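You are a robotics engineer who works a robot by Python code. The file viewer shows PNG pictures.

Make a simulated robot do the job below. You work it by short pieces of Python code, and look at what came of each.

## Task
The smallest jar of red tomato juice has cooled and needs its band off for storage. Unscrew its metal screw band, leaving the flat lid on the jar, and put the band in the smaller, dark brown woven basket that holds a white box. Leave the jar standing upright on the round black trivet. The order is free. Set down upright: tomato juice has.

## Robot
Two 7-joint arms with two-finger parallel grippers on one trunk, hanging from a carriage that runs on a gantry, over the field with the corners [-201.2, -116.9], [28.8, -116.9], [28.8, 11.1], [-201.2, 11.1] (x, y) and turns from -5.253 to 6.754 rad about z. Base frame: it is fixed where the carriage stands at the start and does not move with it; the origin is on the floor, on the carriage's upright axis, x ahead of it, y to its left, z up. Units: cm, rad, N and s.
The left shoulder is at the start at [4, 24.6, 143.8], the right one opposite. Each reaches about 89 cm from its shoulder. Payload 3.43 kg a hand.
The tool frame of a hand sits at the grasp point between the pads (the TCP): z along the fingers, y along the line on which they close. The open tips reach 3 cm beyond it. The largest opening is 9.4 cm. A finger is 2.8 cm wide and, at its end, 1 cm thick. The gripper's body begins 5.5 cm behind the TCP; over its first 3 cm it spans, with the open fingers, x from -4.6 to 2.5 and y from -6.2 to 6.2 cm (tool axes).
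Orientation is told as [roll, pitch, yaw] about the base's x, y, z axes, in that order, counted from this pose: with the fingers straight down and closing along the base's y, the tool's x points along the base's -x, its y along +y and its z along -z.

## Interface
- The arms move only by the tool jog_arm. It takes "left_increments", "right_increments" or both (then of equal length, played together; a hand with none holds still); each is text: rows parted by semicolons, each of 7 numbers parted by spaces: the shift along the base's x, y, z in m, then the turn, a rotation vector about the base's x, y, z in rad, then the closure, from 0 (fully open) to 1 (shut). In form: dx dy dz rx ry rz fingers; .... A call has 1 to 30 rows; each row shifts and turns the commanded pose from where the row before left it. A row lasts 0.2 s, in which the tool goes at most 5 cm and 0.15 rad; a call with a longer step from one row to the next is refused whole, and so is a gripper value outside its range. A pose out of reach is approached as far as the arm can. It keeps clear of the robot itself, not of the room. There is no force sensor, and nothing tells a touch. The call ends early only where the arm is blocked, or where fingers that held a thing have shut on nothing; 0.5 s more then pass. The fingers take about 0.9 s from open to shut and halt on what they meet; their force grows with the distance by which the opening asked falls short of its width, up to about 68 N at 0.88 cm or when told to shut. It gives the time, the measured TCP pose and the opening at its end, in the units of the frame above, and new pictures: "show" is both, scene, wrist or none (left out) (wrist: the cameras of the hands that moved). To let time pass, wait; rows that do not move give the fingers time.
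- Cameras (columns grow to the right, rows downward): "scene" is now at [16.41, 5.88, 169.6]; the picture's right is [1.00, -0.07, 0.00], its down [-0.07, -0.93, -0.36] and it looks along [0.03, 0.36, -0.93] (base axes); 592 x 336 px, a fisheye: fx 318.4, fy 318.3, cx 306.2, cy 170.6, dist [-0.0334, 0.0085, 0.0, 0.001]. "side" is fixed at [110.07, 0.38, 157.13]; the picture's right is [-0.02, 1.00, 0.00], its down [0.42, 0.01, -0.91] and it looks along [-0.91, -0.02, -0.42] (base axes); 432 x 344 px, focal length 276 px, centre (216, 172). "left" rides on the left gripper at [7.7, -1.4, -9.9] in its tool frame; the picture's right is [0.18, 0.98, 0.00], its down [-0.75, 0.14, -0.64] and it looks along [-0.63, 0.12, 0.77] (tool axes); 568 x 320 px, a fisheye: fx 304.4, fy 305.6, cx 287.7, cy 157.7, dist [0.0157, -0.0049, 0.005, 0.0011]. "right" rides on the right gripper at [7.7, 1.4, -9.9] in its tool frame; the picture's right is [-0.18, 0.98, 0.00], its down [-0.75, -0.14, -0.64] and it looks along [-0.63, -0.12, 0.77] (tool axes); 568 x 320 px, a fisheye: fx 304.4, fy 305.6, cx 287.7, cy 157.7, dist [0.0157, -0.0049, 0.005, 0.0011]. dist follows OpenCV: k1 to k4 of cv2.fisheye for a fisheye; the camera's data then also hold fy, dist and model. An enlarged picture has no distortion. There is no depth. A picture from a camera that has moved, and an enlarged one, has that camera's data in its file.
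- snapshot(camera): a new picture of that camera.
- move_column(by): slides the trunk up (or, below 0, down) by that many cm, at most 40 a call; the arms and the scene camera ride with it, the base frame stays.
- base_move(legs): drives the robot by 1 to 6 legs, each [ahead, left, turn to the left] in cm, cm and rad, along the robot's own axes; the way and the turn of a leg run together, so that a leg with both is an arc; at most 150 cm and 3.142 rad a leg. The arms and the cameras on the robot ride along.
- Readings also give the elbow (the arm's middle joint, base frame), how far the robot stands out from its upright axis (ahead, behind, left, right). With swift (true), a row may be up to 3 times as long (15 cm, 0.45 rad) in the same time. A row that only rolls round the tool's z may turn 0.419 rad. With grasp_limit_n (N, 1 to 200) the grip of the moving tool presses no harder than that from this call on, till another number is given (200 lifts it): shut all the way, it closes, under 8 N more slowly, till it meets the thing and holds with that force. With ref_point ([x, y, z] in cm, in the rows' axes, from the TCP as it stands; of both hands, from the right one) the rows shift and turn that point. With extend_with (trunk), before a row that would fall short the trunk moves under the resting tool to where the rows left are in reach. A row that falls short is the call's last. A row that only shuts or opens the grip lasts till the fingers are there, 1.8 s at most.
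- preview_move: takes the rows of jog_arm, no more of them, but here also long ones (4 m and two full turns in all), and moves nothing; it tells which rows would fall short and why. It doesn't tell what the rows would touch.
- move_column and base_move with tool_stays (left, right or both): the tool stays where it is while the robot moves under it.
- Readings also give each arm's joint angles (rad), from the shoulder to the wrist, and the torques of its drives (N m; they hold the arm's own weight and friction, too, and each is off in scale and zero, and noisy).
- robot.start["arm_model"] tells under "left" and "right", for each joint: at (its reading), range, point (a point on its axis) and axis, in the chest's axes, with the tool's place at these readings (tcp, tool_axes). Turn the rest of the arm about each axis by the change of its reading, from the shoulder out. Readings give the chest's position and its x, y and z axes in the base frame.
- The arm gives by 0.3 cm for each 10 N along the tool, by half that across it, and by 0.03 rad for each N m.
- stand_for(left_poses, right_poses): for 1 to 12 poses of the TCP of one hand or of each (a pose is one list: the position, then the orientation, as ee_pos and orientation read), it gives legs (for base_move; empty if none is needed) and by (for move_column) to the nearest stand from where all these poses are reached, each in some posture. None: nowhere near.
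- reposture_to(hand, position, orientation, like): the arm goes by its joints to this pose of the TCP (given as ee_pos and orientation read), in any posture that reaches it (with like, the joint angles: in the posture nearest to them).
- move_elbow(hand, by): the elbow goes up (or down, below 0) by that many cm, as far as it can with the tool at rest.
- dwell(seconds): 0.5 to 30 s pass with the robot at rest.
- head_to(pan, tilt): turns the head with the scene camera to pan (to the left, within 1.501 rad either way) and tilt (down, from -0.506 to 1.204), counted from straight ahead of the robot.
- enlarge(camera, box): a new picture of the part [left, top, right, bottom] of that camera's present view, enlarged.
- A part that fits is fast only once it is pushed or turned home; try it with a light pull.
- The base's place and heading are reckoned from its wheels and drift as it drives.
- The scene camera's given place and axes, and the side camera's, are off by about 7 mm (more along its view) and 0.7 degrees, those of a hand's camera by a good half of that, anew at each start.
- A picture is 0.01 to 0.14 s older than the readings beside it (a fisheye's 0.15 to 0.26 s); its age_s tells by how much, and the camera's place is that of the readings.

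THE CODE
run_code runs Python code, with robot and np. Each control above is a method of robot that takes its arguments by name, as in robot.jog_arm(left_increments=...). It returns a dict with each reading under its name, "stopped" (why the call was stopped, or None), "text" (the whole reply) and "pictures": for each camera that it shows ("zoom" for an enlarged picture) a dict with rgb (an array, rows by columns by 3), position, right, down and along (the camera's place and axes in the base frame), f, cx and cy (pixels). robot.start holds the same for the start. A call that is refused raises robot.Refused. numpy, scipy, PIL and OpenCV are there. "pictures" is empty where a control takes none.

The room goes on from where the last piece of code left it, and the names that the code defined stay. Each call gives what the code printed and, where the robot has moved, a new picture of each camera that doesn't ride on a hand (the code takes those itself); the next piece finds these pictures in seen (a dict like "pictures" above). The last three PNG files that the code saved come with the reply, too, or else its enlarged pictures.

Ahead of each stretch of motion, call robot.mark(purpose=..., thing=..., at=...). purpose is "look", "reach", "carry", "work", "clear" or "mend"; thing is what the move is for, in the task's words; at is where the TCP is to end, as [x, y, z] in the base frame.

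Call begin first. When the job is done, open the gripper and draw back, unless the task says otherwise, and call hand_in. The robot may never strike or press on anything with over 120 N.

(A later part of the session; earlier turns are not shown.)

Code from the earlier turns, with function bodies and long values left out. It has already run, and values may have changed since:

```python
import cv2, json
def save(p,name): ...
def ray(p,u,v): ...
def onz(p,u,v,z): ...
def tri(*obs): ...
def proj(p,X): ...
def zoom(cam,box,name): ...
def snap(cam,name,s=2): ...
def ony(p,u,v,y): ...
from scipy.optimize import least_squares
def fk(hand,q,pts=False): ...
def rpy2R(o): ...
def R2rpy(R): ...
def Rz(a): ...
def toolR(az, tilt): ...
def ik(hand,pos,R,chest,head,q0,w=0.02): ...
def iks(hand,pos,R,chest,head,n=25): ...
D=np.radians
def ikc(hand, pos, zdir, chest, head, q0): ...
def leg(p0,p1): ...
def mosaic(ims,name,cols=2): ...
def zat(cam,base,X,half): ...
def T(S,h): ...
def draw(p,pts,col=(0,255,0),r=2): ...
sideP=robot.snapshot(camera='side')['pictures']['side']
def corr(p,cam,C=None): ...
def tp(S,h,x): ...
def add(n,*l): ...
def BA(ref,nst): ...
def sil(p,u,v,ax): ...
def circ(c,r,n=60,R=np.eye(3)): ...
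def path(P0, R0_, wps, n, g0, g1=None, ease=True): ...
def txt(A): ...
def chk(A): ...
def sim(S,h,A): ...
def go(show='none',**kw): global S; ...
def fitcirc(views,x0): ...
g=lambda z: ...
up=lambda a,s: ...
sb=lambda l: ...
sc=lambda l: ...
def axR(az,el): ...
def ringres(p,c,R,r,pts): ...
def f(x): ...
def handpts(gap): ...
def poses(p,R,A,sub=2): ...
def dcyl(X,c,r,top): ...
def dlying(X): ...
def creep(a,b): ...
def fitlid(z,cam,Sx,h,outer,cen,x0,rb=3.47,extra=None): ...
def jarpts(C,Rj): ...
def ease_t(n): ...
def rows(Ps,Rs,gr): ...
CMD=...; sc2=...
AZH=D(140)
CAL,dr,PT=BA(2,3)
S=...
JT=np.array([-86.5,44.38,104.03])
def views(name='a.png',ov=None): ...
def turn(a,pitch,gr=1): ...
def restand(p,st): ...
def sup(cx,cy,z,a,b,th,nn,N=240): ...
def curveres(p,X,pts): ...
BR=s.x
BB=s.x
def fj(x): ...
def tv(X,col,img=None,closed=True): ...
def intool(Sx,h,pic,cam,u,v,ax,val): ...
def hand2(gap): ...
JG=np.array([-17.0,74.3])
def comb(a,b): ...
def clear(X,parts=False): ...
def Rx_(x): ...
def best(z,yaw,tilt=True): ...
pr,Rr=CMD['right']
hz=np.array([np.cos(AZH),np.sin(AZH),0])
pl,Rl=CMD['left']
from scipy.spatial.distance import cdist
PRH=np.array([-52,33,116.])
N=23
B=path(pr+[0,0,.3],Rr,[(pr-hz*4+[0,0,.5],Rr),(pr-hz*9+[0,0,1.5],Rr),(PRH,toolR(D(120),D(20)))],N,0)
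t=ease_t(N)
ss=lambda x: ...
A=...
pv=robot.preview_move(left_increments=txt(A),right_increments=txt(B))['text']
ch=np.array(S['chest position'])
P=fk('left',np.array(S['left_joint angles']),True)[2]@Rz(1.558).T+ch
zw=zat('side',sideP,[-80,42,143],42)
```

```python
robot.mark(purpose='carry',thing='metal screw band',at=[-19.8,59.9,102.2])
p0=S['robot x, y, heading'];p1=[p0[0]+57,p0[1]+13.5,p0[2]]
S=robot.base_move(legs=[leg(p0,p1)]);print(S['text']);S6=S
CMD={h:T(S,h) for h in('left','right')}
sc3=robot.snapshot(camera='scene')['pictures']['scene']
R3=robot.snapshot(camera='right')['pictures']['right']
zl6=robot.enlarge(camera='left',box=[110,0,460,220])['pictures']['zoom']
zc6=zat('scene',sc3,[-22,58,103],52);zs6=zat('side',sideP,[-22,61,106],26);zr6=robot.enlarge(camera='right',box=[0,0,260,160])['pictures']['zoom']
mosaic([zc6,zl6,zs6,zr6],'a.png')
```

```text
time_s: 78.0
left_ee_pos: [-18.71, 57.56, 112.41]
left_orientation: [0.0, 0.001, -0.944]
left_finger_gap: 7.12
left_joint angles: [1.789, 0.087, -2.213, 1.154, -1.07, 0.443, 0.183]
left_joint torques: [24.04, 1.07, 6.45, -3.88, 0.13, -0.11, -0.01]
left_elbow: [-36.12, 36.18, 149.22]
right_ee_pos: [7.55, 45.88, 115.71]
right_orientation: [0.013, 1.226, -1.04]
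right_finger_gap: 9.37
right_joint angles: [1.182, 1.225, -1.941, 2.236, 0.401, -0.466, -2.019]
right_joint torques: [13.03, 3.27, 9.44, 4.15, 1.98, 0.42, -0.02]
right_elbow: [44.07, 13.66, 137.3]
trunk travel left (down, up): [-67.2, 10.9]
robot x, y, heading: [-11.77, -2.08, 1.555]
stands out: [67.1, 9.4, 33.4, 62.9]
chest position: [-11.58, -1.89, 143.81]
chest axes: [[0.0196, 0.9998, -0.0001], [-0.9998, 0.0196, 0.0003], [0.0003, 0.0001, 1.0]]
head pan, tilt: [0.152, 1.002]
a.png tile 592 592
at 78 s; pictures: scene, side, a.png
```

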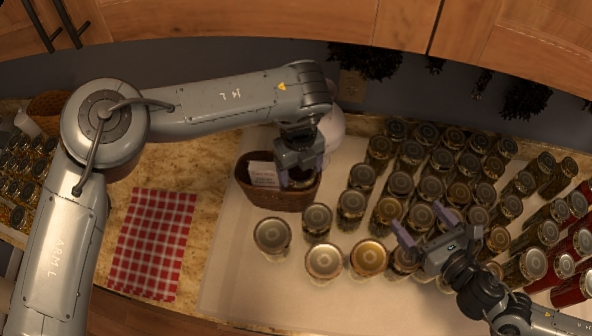

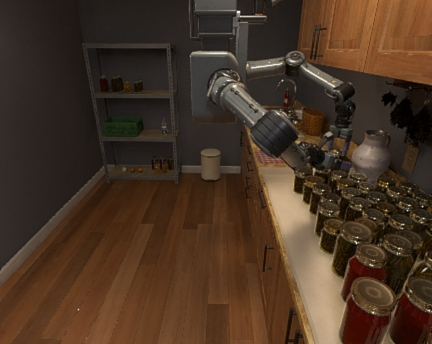

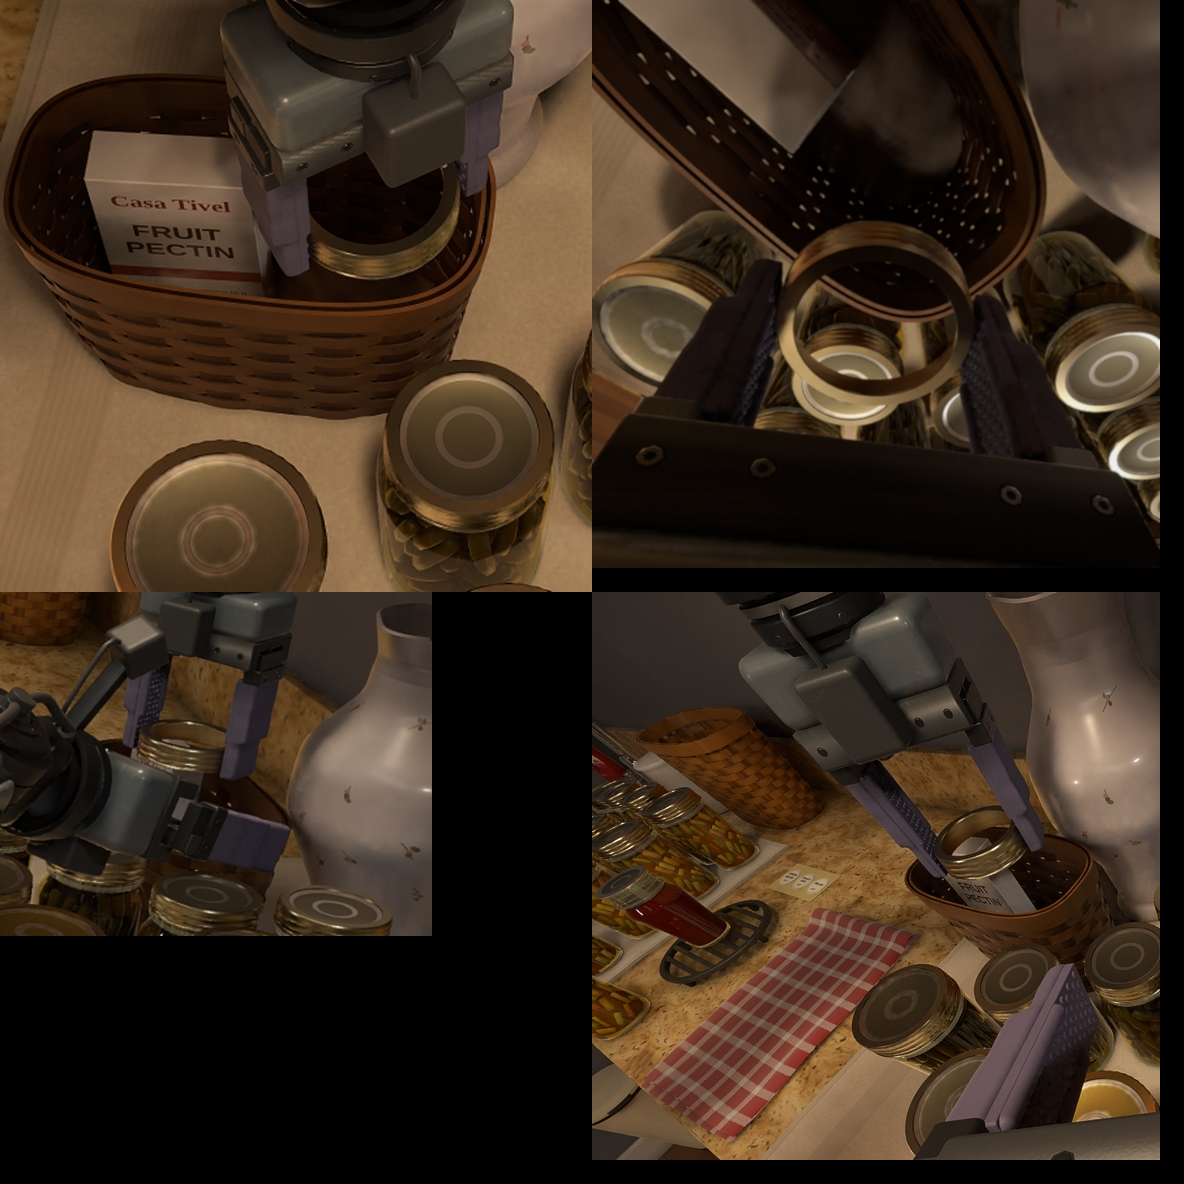

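```python
zl7=robot.enlarge(camera='left',box=[120,0,450,160])['pictures']['zoom']
zl8=robot.enlarge(camera='left',box=[160,0,320,70])['pictures']['zoom']
zr7=zat('right',R3,[-21,60,106],45)
br=lambda z:(255*(np.asarray(z['rgb'] if isinstance(z,dict) else z)/255.)**.55).astype(np.uint8)
bx=np.array([PT['box_'+k] for k in('fl','fr','br','bl')])
ov=np.vstack([sup(*BR,N=80),bx])
mosaic([br(draw(corr(zl7,'left'),ov,r=1)),br(zl8),br(draw(corr(zr7,'right'),ov,r=1)),br(draw(corr(zc6,'scene'),ov,r=1))],'a.png')
```

```text
a.png tile 592 592
at 78 s; pictures: a.png
```

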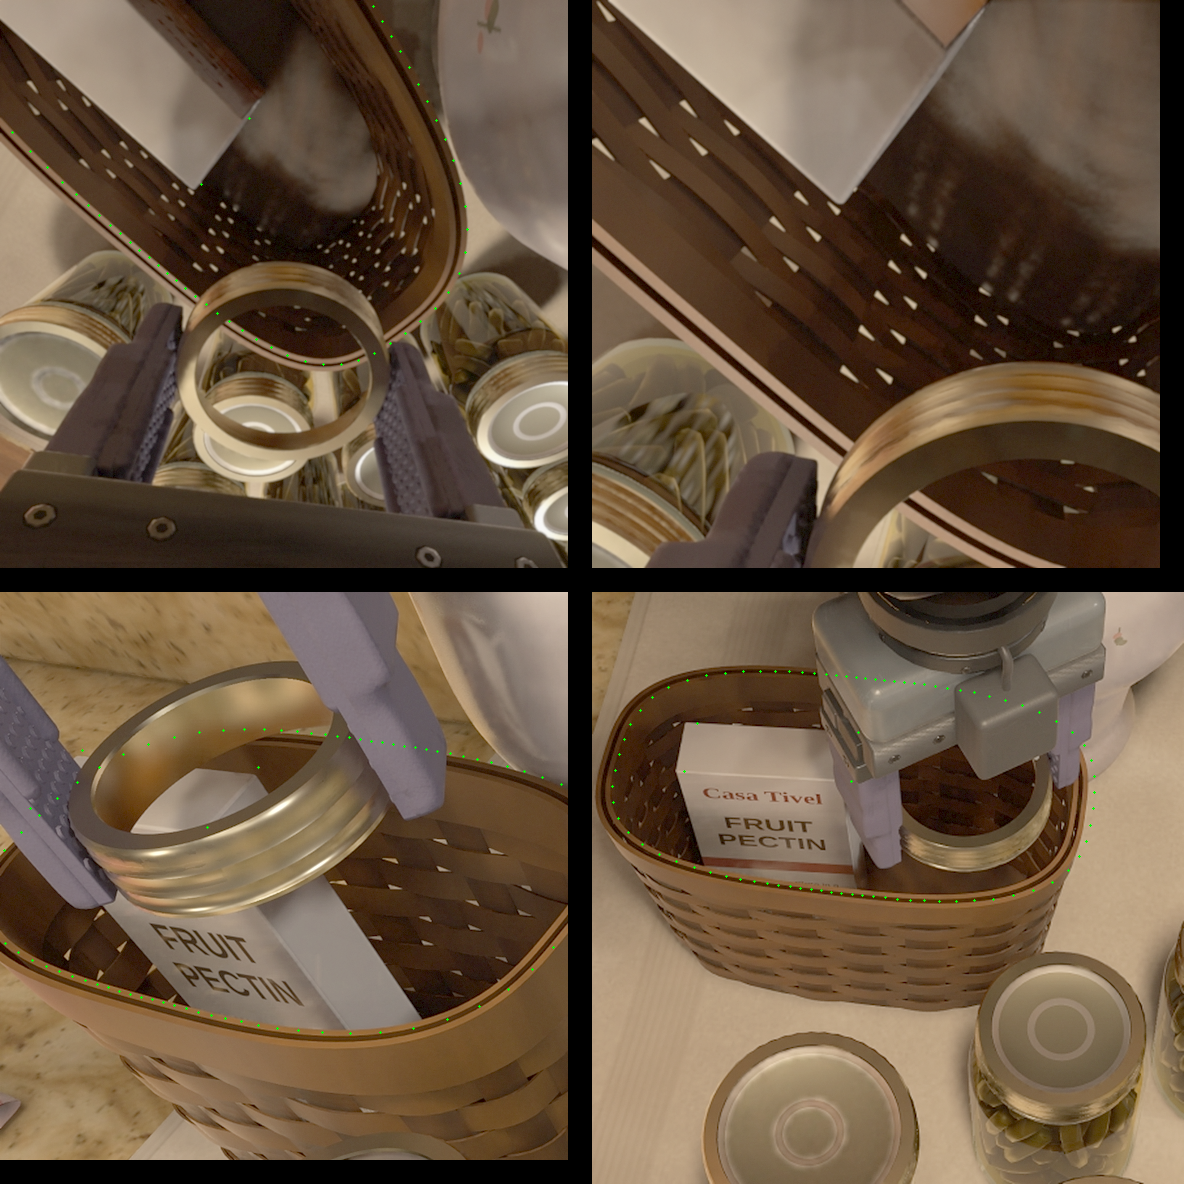

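```python
c1=corr(zl7,'left');c2=corr(zc6,'scene');c3=corr(zr7,'right')
RIM2=[(c1,[(0,128),(100,225),(190,302),(260,348),(330,366),(430,305),(457,255),(461,200),(435,120),(400,60),(367,0)],1.),(c2,[(u-592,v-592) for u,v in[(603,795),(635,705),(740,672),(620,838),(700,872),(850,893),(950,901),(1040,885),(1083,830)]],.5),(c3,[(u,v-592) for u,v in[(0,950),(100,995),(250,1027),(350,1038),(450,1020),(540,960),(560,785),(450,760)]],.4)]
s=least_squares(lambda x:np.concatenate([wt*np.array(curveres(p,sup(*x),pp)) for p,pp,wt in RIM2]),BR);print(BR,'\n',s.x,s.fun.round(1));BR=s.x
fr=onz(c1,194,190,107);brr=onz(c1,243,117,107);print(fr,brr,onz(c1,0,15,107),onz(c1,125,0,107),onz(c2,677-592,770-592,107),onz(c2,684-592,724-592,107))
print('floor',sil(c1,262,98,brr))
e=(fr-onz(c1,0,15,107));th=np.arctan2(e[1],e[0]);cen=(fr+brr)/2-3.62*np.array([np.cos(th),np.sin(th),0])
BOX=np.array([cen[0],cen[1],3.62,np.linalg.norm(fr-brr)/2,th,107.1]);print(BOX)
print('jug',[sil(c1,u,v,JG) for u,v in((440,20),(440,90),(462,180),(510,235))])
for z in(97.2,99.2):
    print(z,*best(z,D(-54),False),'|',*best(z,D(-54)))
```

```text
[-24.306  60.368 104.916  10.691   5.596   0.005   2.98 ] 
 [-24.591  60.22  104.953  10.746   5.688  -0.002   3.024] [-1.6  1.2  2.4  1.2  1.1 -1.  -2.2  1.5  2.1 -1.6  0.2  0.2  0.2 -1.
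  0.9 -1.3 -2.8 -2.3 -2.  -0.6 -0.4  1.3 -1.1  0.   0.8  2.5  1.1 -2.3]
[-24.105  58.743 107.   ] [-24.31   61.389 107.   ] [-30.339  58.367 107.   ] [-28.166  61.033 107.   ] [-31.621  58.648 107.   ] [-31.864  61.019 107.   ]
floor (0.08, 97.54)
[-27.821  59.848   3.62    1.327   0.06  107.1  ]
jug [(0.3, 71.88), (4.33, 78.05), (8.23, 97.27), (8.78, 105.72)]
97.2 [-19.778  59.726] [-47.4   0.    0. ] [0.089 0.089 1.03 ] | [-20.28   59.809] [-50.7   2.    5. ] [0.249 0.25  1.399]
99.2 [-19.96   59.701] [-52.1   0.    0. ] [0.452 0.452 1.233] | [-19.866  59.921] [-52.    3.9  -1.4] [0.461 0.461 1.574]
at 78 s; pictures: none, as the robot has not moved
```

```python
def wall(z):
    t=(z-91.9)/(BR[2]-91.9);return sup(BR[0],BR[1],z,(BB[0]-.3)*(1-t)+(BR[3]-.1)*t,(BB[1]-.3)*(1-t)+(BR[4]-.1)*t,BR[5],BR[6],N=70)
zl9=robot.enlarge(camera='left',box=[200,0,420,40])['pictures']['zoom'];c9=corr(zl9,'left')
im=(255*(np.asarray(zl9['rgb'])/255.)**.5).astype(np.uint8);im2=im.copy()
for z,col in((92.3,(0,255,0)),(95,(0,160,255)),(97.5,(255,0,0))): im2=draw({**c9,'rgb':im2},np.vstack([wall(z),[brr[0],brr[1],z],[brr[0]-2,brr[1]-.15,z],[brr[0]-4,brr[1]-.3,z]]),col,1)
mosaic([im,im2],'a.png')
print(c9['position'],sil(c3,420,1020-592,brr),sil(c2,857-592,887-592,fr))
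```

```text
a.png tile 568 568
[-24.222  63.367 122.674] (0.07, 98.16) (0.23, 98.03)
at 78 s; pictures: a.png
```

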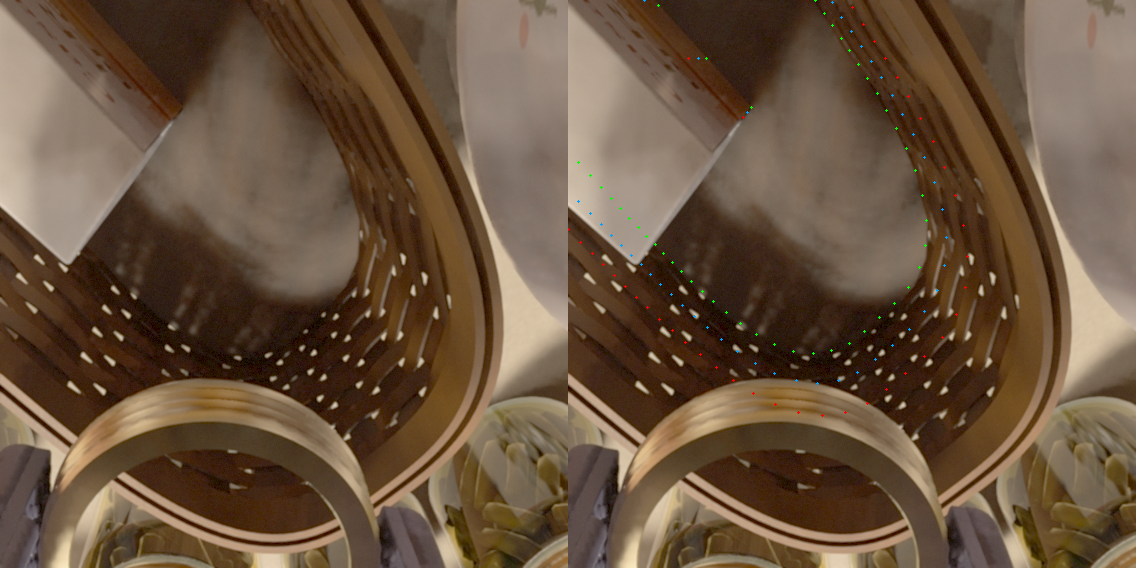

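```python
RB=rpy2R([0,0,D(-52.1)]);PBk=np.array([-19.96,59.7,102.2])
robot.mark(purpose='carry',thing='metal screw band',at=PBk.tolist())
A=path(*CMD['left'],[(PBk+[0,0,8.8],RB),(PBk+[0,0,5.2],RB)],7,1);print(chk(A))
print([clear(pp+hand2(7.12)@RR.T,True).round(1).tolist() for pp,RR,_ in poses(*CMD['left'],A,1)])
pv=robot.preview_move(left_increments=txt(np.vstack([A,[0,0,-.052,0,0,0,1]])))['text'];print(pv)
if 'every' in pv:
    go(left=A)
    zl7=robot.enlarge(camera='left',box=[120,0,450,160])['pictures']['zoom'];zc6=zat('scene',sc3,[-22,58,103],45);zr7=zat('right',R3,[-21,60,106],55)
    p,R=T(S,'left');fp=np.array([np.r_[(p+R@np.array([x,y,0]))[:2],BR[2]] for x in(-1.38,1.38) for y in(-5,5,-3.56,3.56)])
    ov=np.vstack([sup(*BR,N=80),fr,brr])
    mosaic([br(draw({**corr(z,c),'rgb':draw(corr(z,c),ov,r=1)},fp,(0,128,255),2)) for z,c in((zl7,'left'),(zc6,'scene'),(zr7,'right'))],'a.png')
```

```text
(1.21, 0.017)
[[4.3, 2.8, 4.2], [3.9, 2.0, 3.0], [3.2, 1.0, 2.2], [2.1, 0.5, 2.2], [1.3, 0.5, 1.9], [1.1, 0.5, 1.9], [1.0, 0.5, 1.8]]
every row is in reach
t 80.2 stopped None
left [-19.96, 59.92, 107.49] [0.001, -0.003, -0.912] gap 7.12 cmd [-19.96  59.7  107.4 ] [ 0.     0.    -0.909] 
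  q [1.655, 0.044, -2.227, 0.942, -1.063, 0.44, 0.093] 
  tau [25.42, 0.63, 5.48, -4.05, 0.08, -0.02, -0.02]
a.png tile 592 592
at 80 s; pictures: scene, side, a.png
```

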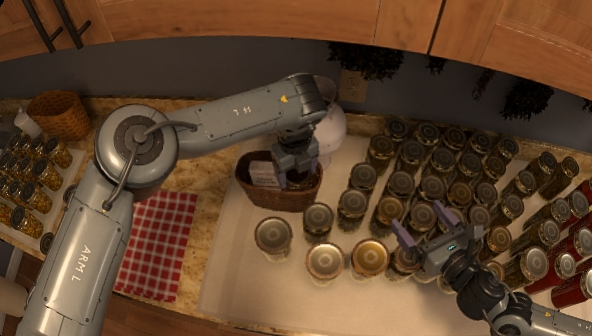

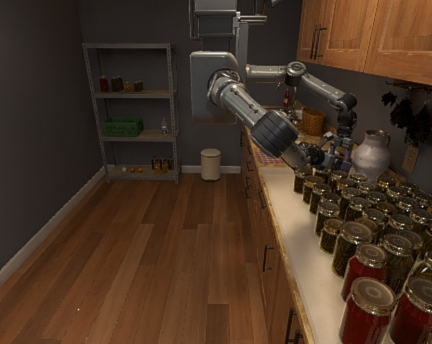

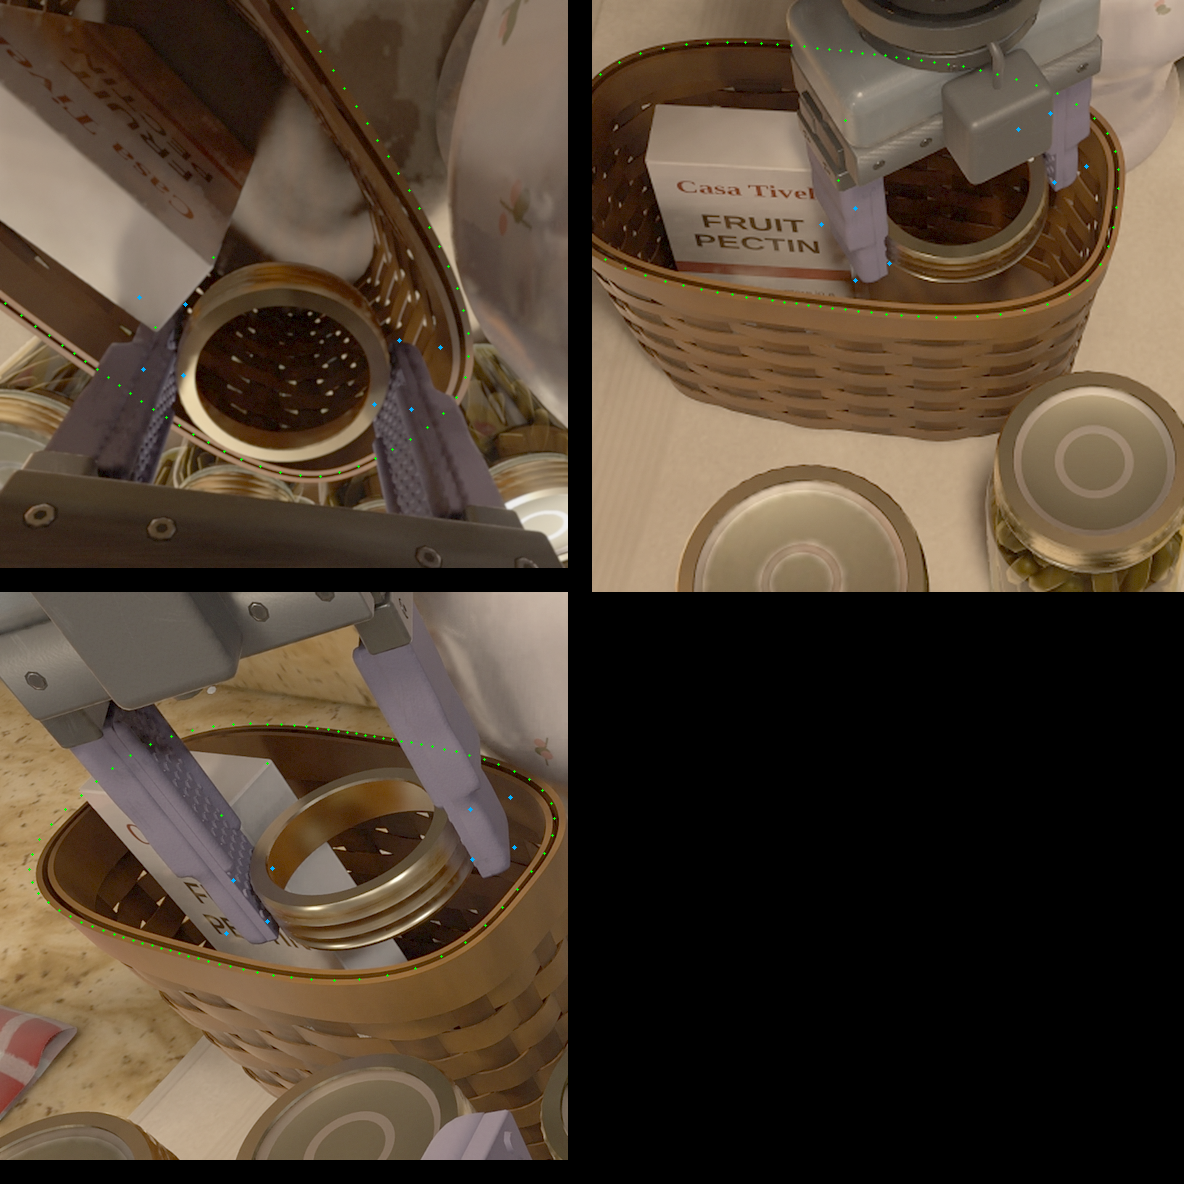

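```python
dz=np.array([.5,1,1.2,1.2,.9,.45]);A=np.c_[0*dz,[-.0008,-.0007,0,0,0,0],-dz/100,0*dz,0*dz,0*dz,1+0*dz]
go(left=A)
zl10=robot.enlarge(camera='left',box=[120,0,450,160])['pictures']['zoom'];zc7=zat('scene',sc3,[-22,58,103],45)
Pb=np.float32([[58,108],[56,158],[200,400],[330,330],[20,150]]).reshape(-1,1,2)
fl=(cv2.calcOpticalFlowPyrLK(g(zc6),g(zc7),Pb,None,winSize=(25,25),maxLevel=1)[0]-Pb).reshape(-1,2);print(fl)
ims=[br(zl10),br(zc7)]
if S['stopped'] is None and abs(S['left_ee_pos'][2]-102.2)<.35 and np.median(np.abs(fl))<3:
    robot.mark(purpose='clear',thing='metal screw band',at=[-21,50,113])
    go(left=[[0,0,0,0,0,0,.19],[0,0,0,0,0,0,.19],[0,0,0,0,0,0,.19]])
    ims+=[br(robot.enlarge(camera='left',box=[120,0,450,160])['pictures']['zoom']),br(zat('right',R3,[-21,60,106],55))]
mosaic(ims,'a.png')
```

```text
t 81.7 stopped None
left [-19.95, 59.3, 102.24] [-0.001, -0.003, -0.912] gap 7.12 cmd [-19.96  59.55 102.15] [ 0.     0.    -0.909] 
  q [1.532, 0.017, -2.211, 0.838, -1.04, 0.384, 0.045] 
  tau [25.21, 0.32, 4.81, -3.8, 0.07, -0.09, 0.05]
[[-0.266 -0.85 ]
 [ 0.312  0.758]
 [ 0.128 -0.594]
 [-0.756 -0.824]
 [ 0.051 -0.632]]
t 82.9 stopped None
left [-19.94, 59.31, 102.26] [0.001, -0.002, -0.914] gap 7.6 cmd [-19.96  59.55 102.15] [ 0.     0.    -0.909] 
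  q [1.532, 0.017, -2.213, 0.84, -1.04, 0.384, 0.045] 
  tau [24.73, 0.1, 4.82, -3.87, -0.02, 0.0, -0.01]
a.png tile 592 592
at 83 s; pictures: scene, side, a.png
```

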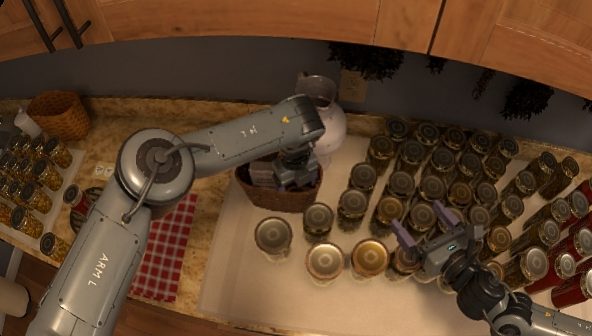

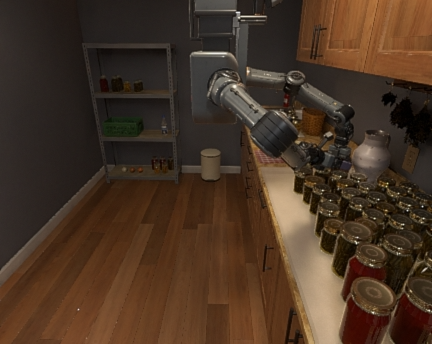

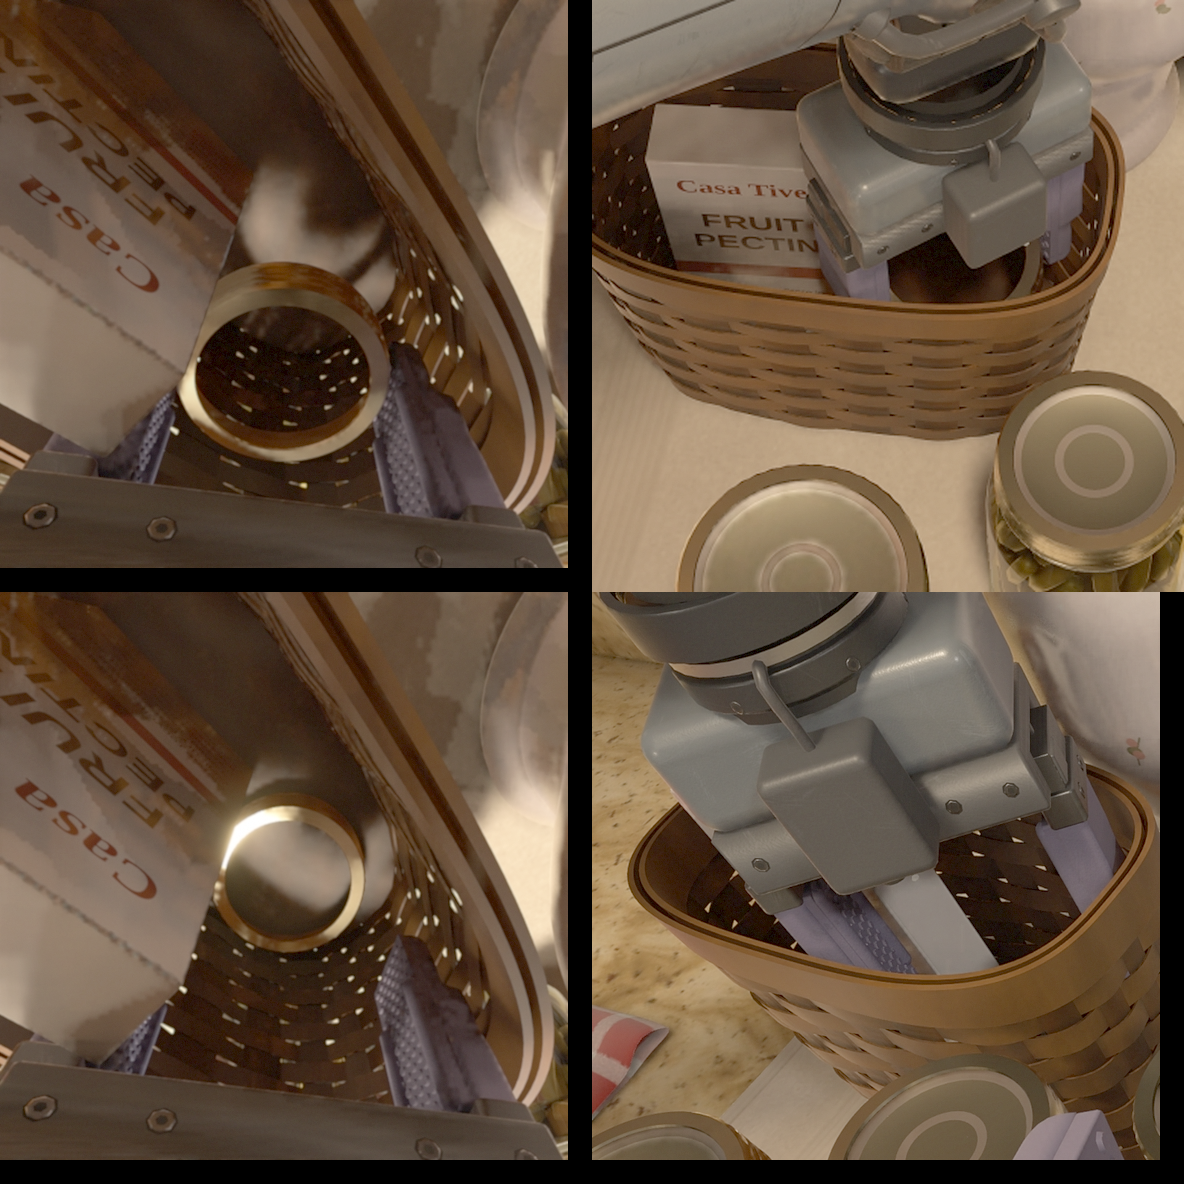

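```python
p,R=CMD['left']
W=np.array([[0,.15,.6],[0,.2,1.9],[0,.2,3.7],[0,.15,5.8],[0,.1,8],[0,-.9,9.8],[0,-3.2,11],[0,-6.2,11.7],[0,-9.5,12.3],[0,-12.6,12.8],[0,-14.9,13.1],[0,-16,13.2]])
A=np.c_[np.diff(np.vstack([[0,0,0],W]),axis=0)/100,np.zeros((len(W),3)),[.19]*7+[.1,0,0,0,0]]
print(chk(A),[clear(pp+hand2(gp)@RR.T,True).round(1).tolist() for pp,RR,gp in poses(p,R,A,1)])
pv=robot.preview_move(left_increments=txt(A))['text'];print(pv)
if 'every' in pv:
    robot.mark(purpose='clear',thing='metal screw band',at=(p+W[-1]).tolist())
    go(left=A)
    scF=snap('scene','b.png')
    mosaic([br(zat('scene',scF,[-24,60,100],50)),zat('scene',scF,[-86,44,98],40),zat('right',robot.snapshot(camera='right')['pictures']['right'],[-86,44,98],35),br(robot.enlarge(camera='left',box=[150,0,568,100])['pictures']['zoom'])],'a.png')
```

```text
(3.35, 0.0) [[0.4, 0.4, 1.2], [0.5, 0.4, 1.5], [0.8, 0.4, 1.7], [0.9, 0.4, 1.7], [2.4, 0.5, 2.1], [4.0, 2.1, 3.2], [5.2, 3.4, 6.0], [5.9, 5.0, 9.1], [6.5, 7.6, 12.5], [7.0, 10.2, 15.3], [7.3, 12.3, 17.4], [7.4, 13.3, 18.4]]
every row is in reach
t 85.7 stopped None
left [-19.83, 43.66, 115.33] [0.002, 0.001, -0.913] gap 9.39 cmd [-19.96  43.55 115.35] [ 0.     0.    -0.909] 
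  q [1.815, 0.391, -1.944, 1.827, -1.243, 0.147, 0.527] 
  tau [19.83, 0.47, 8.46, -2.43, -0.06, 0.04, -0.07]
a.png tile 592 592
at 86 s; pictures: scene, side, b.png, a.png
```

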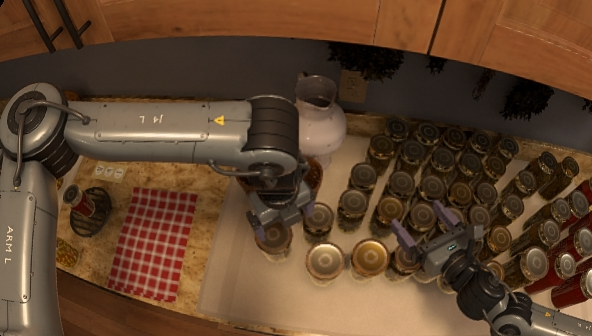

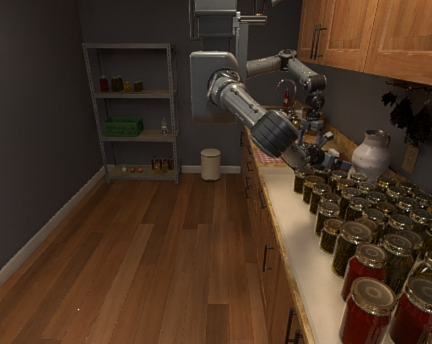

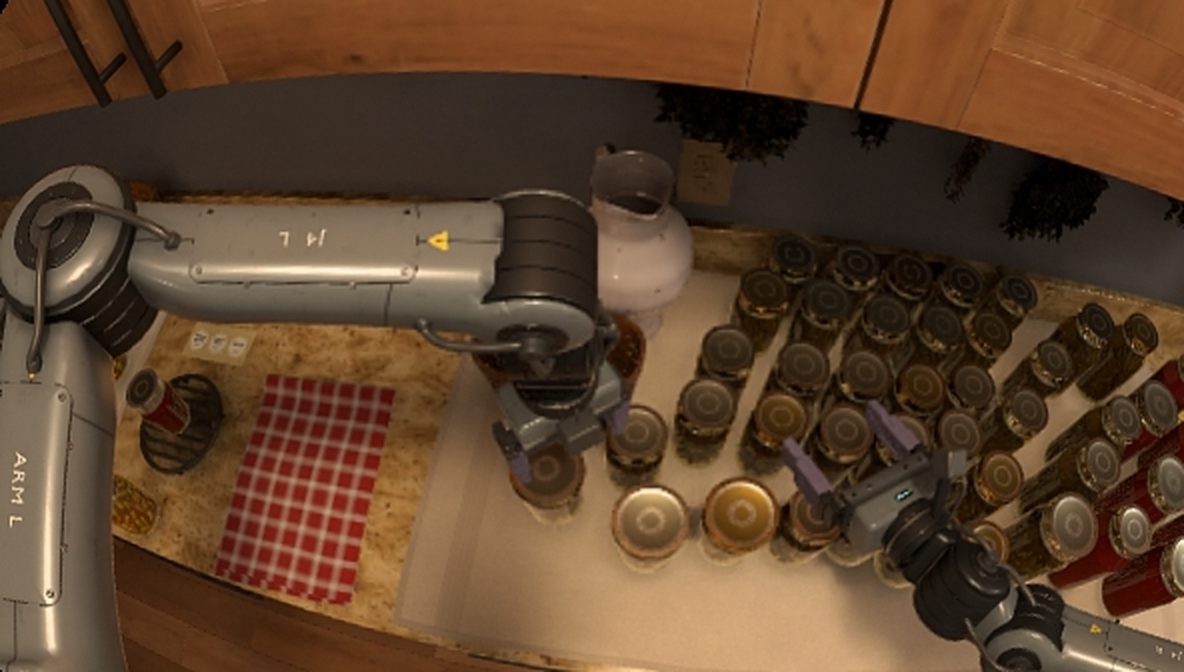

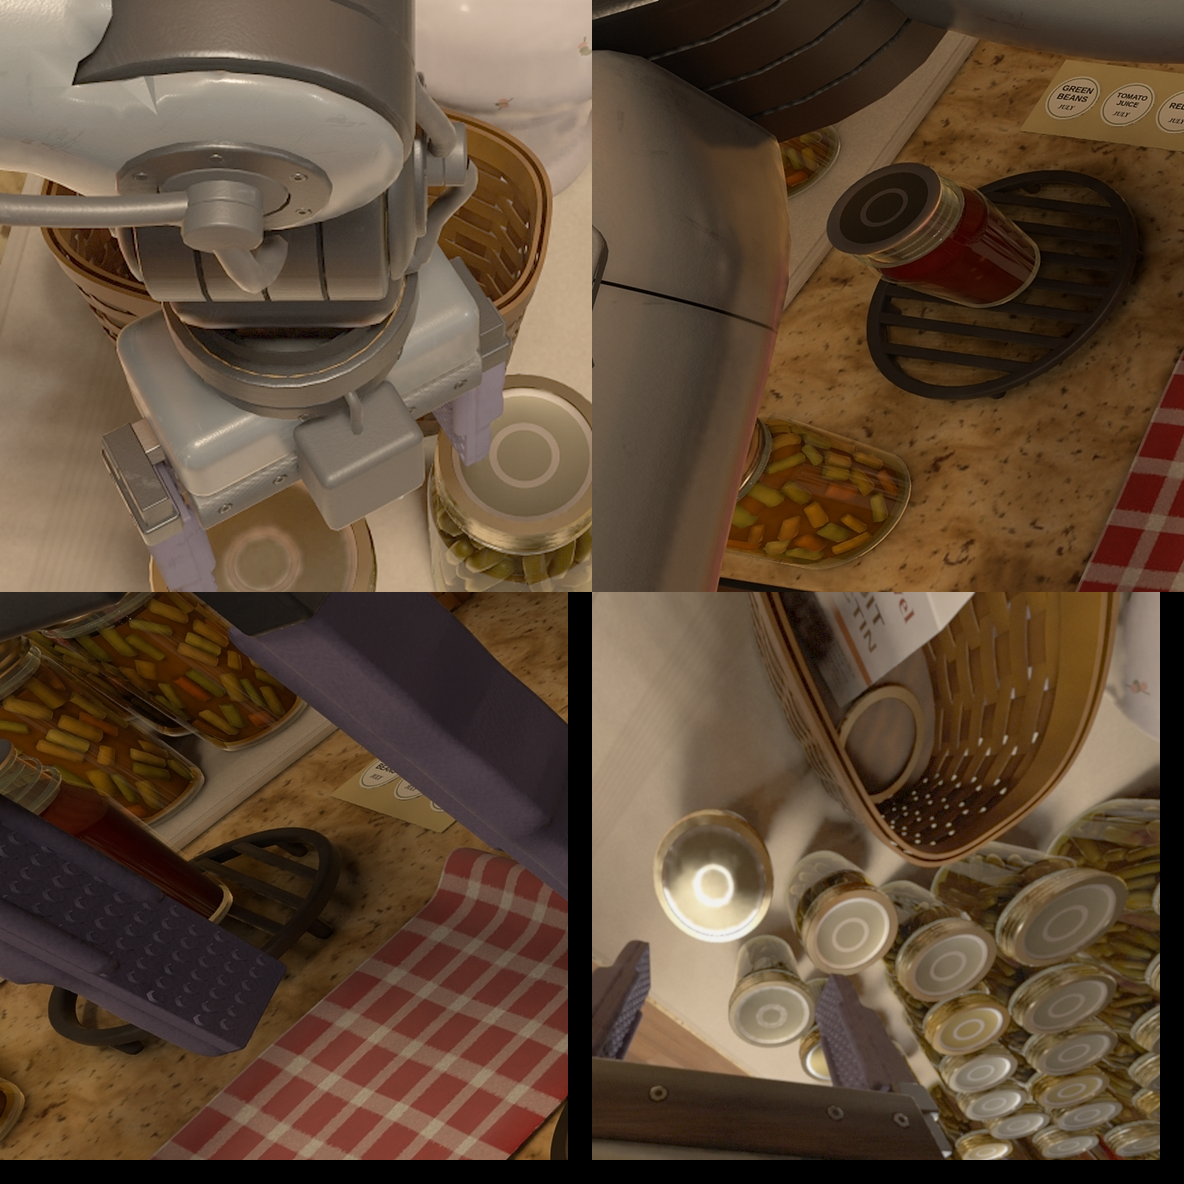

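Request:
hand_in()

```text
Handed in.
```

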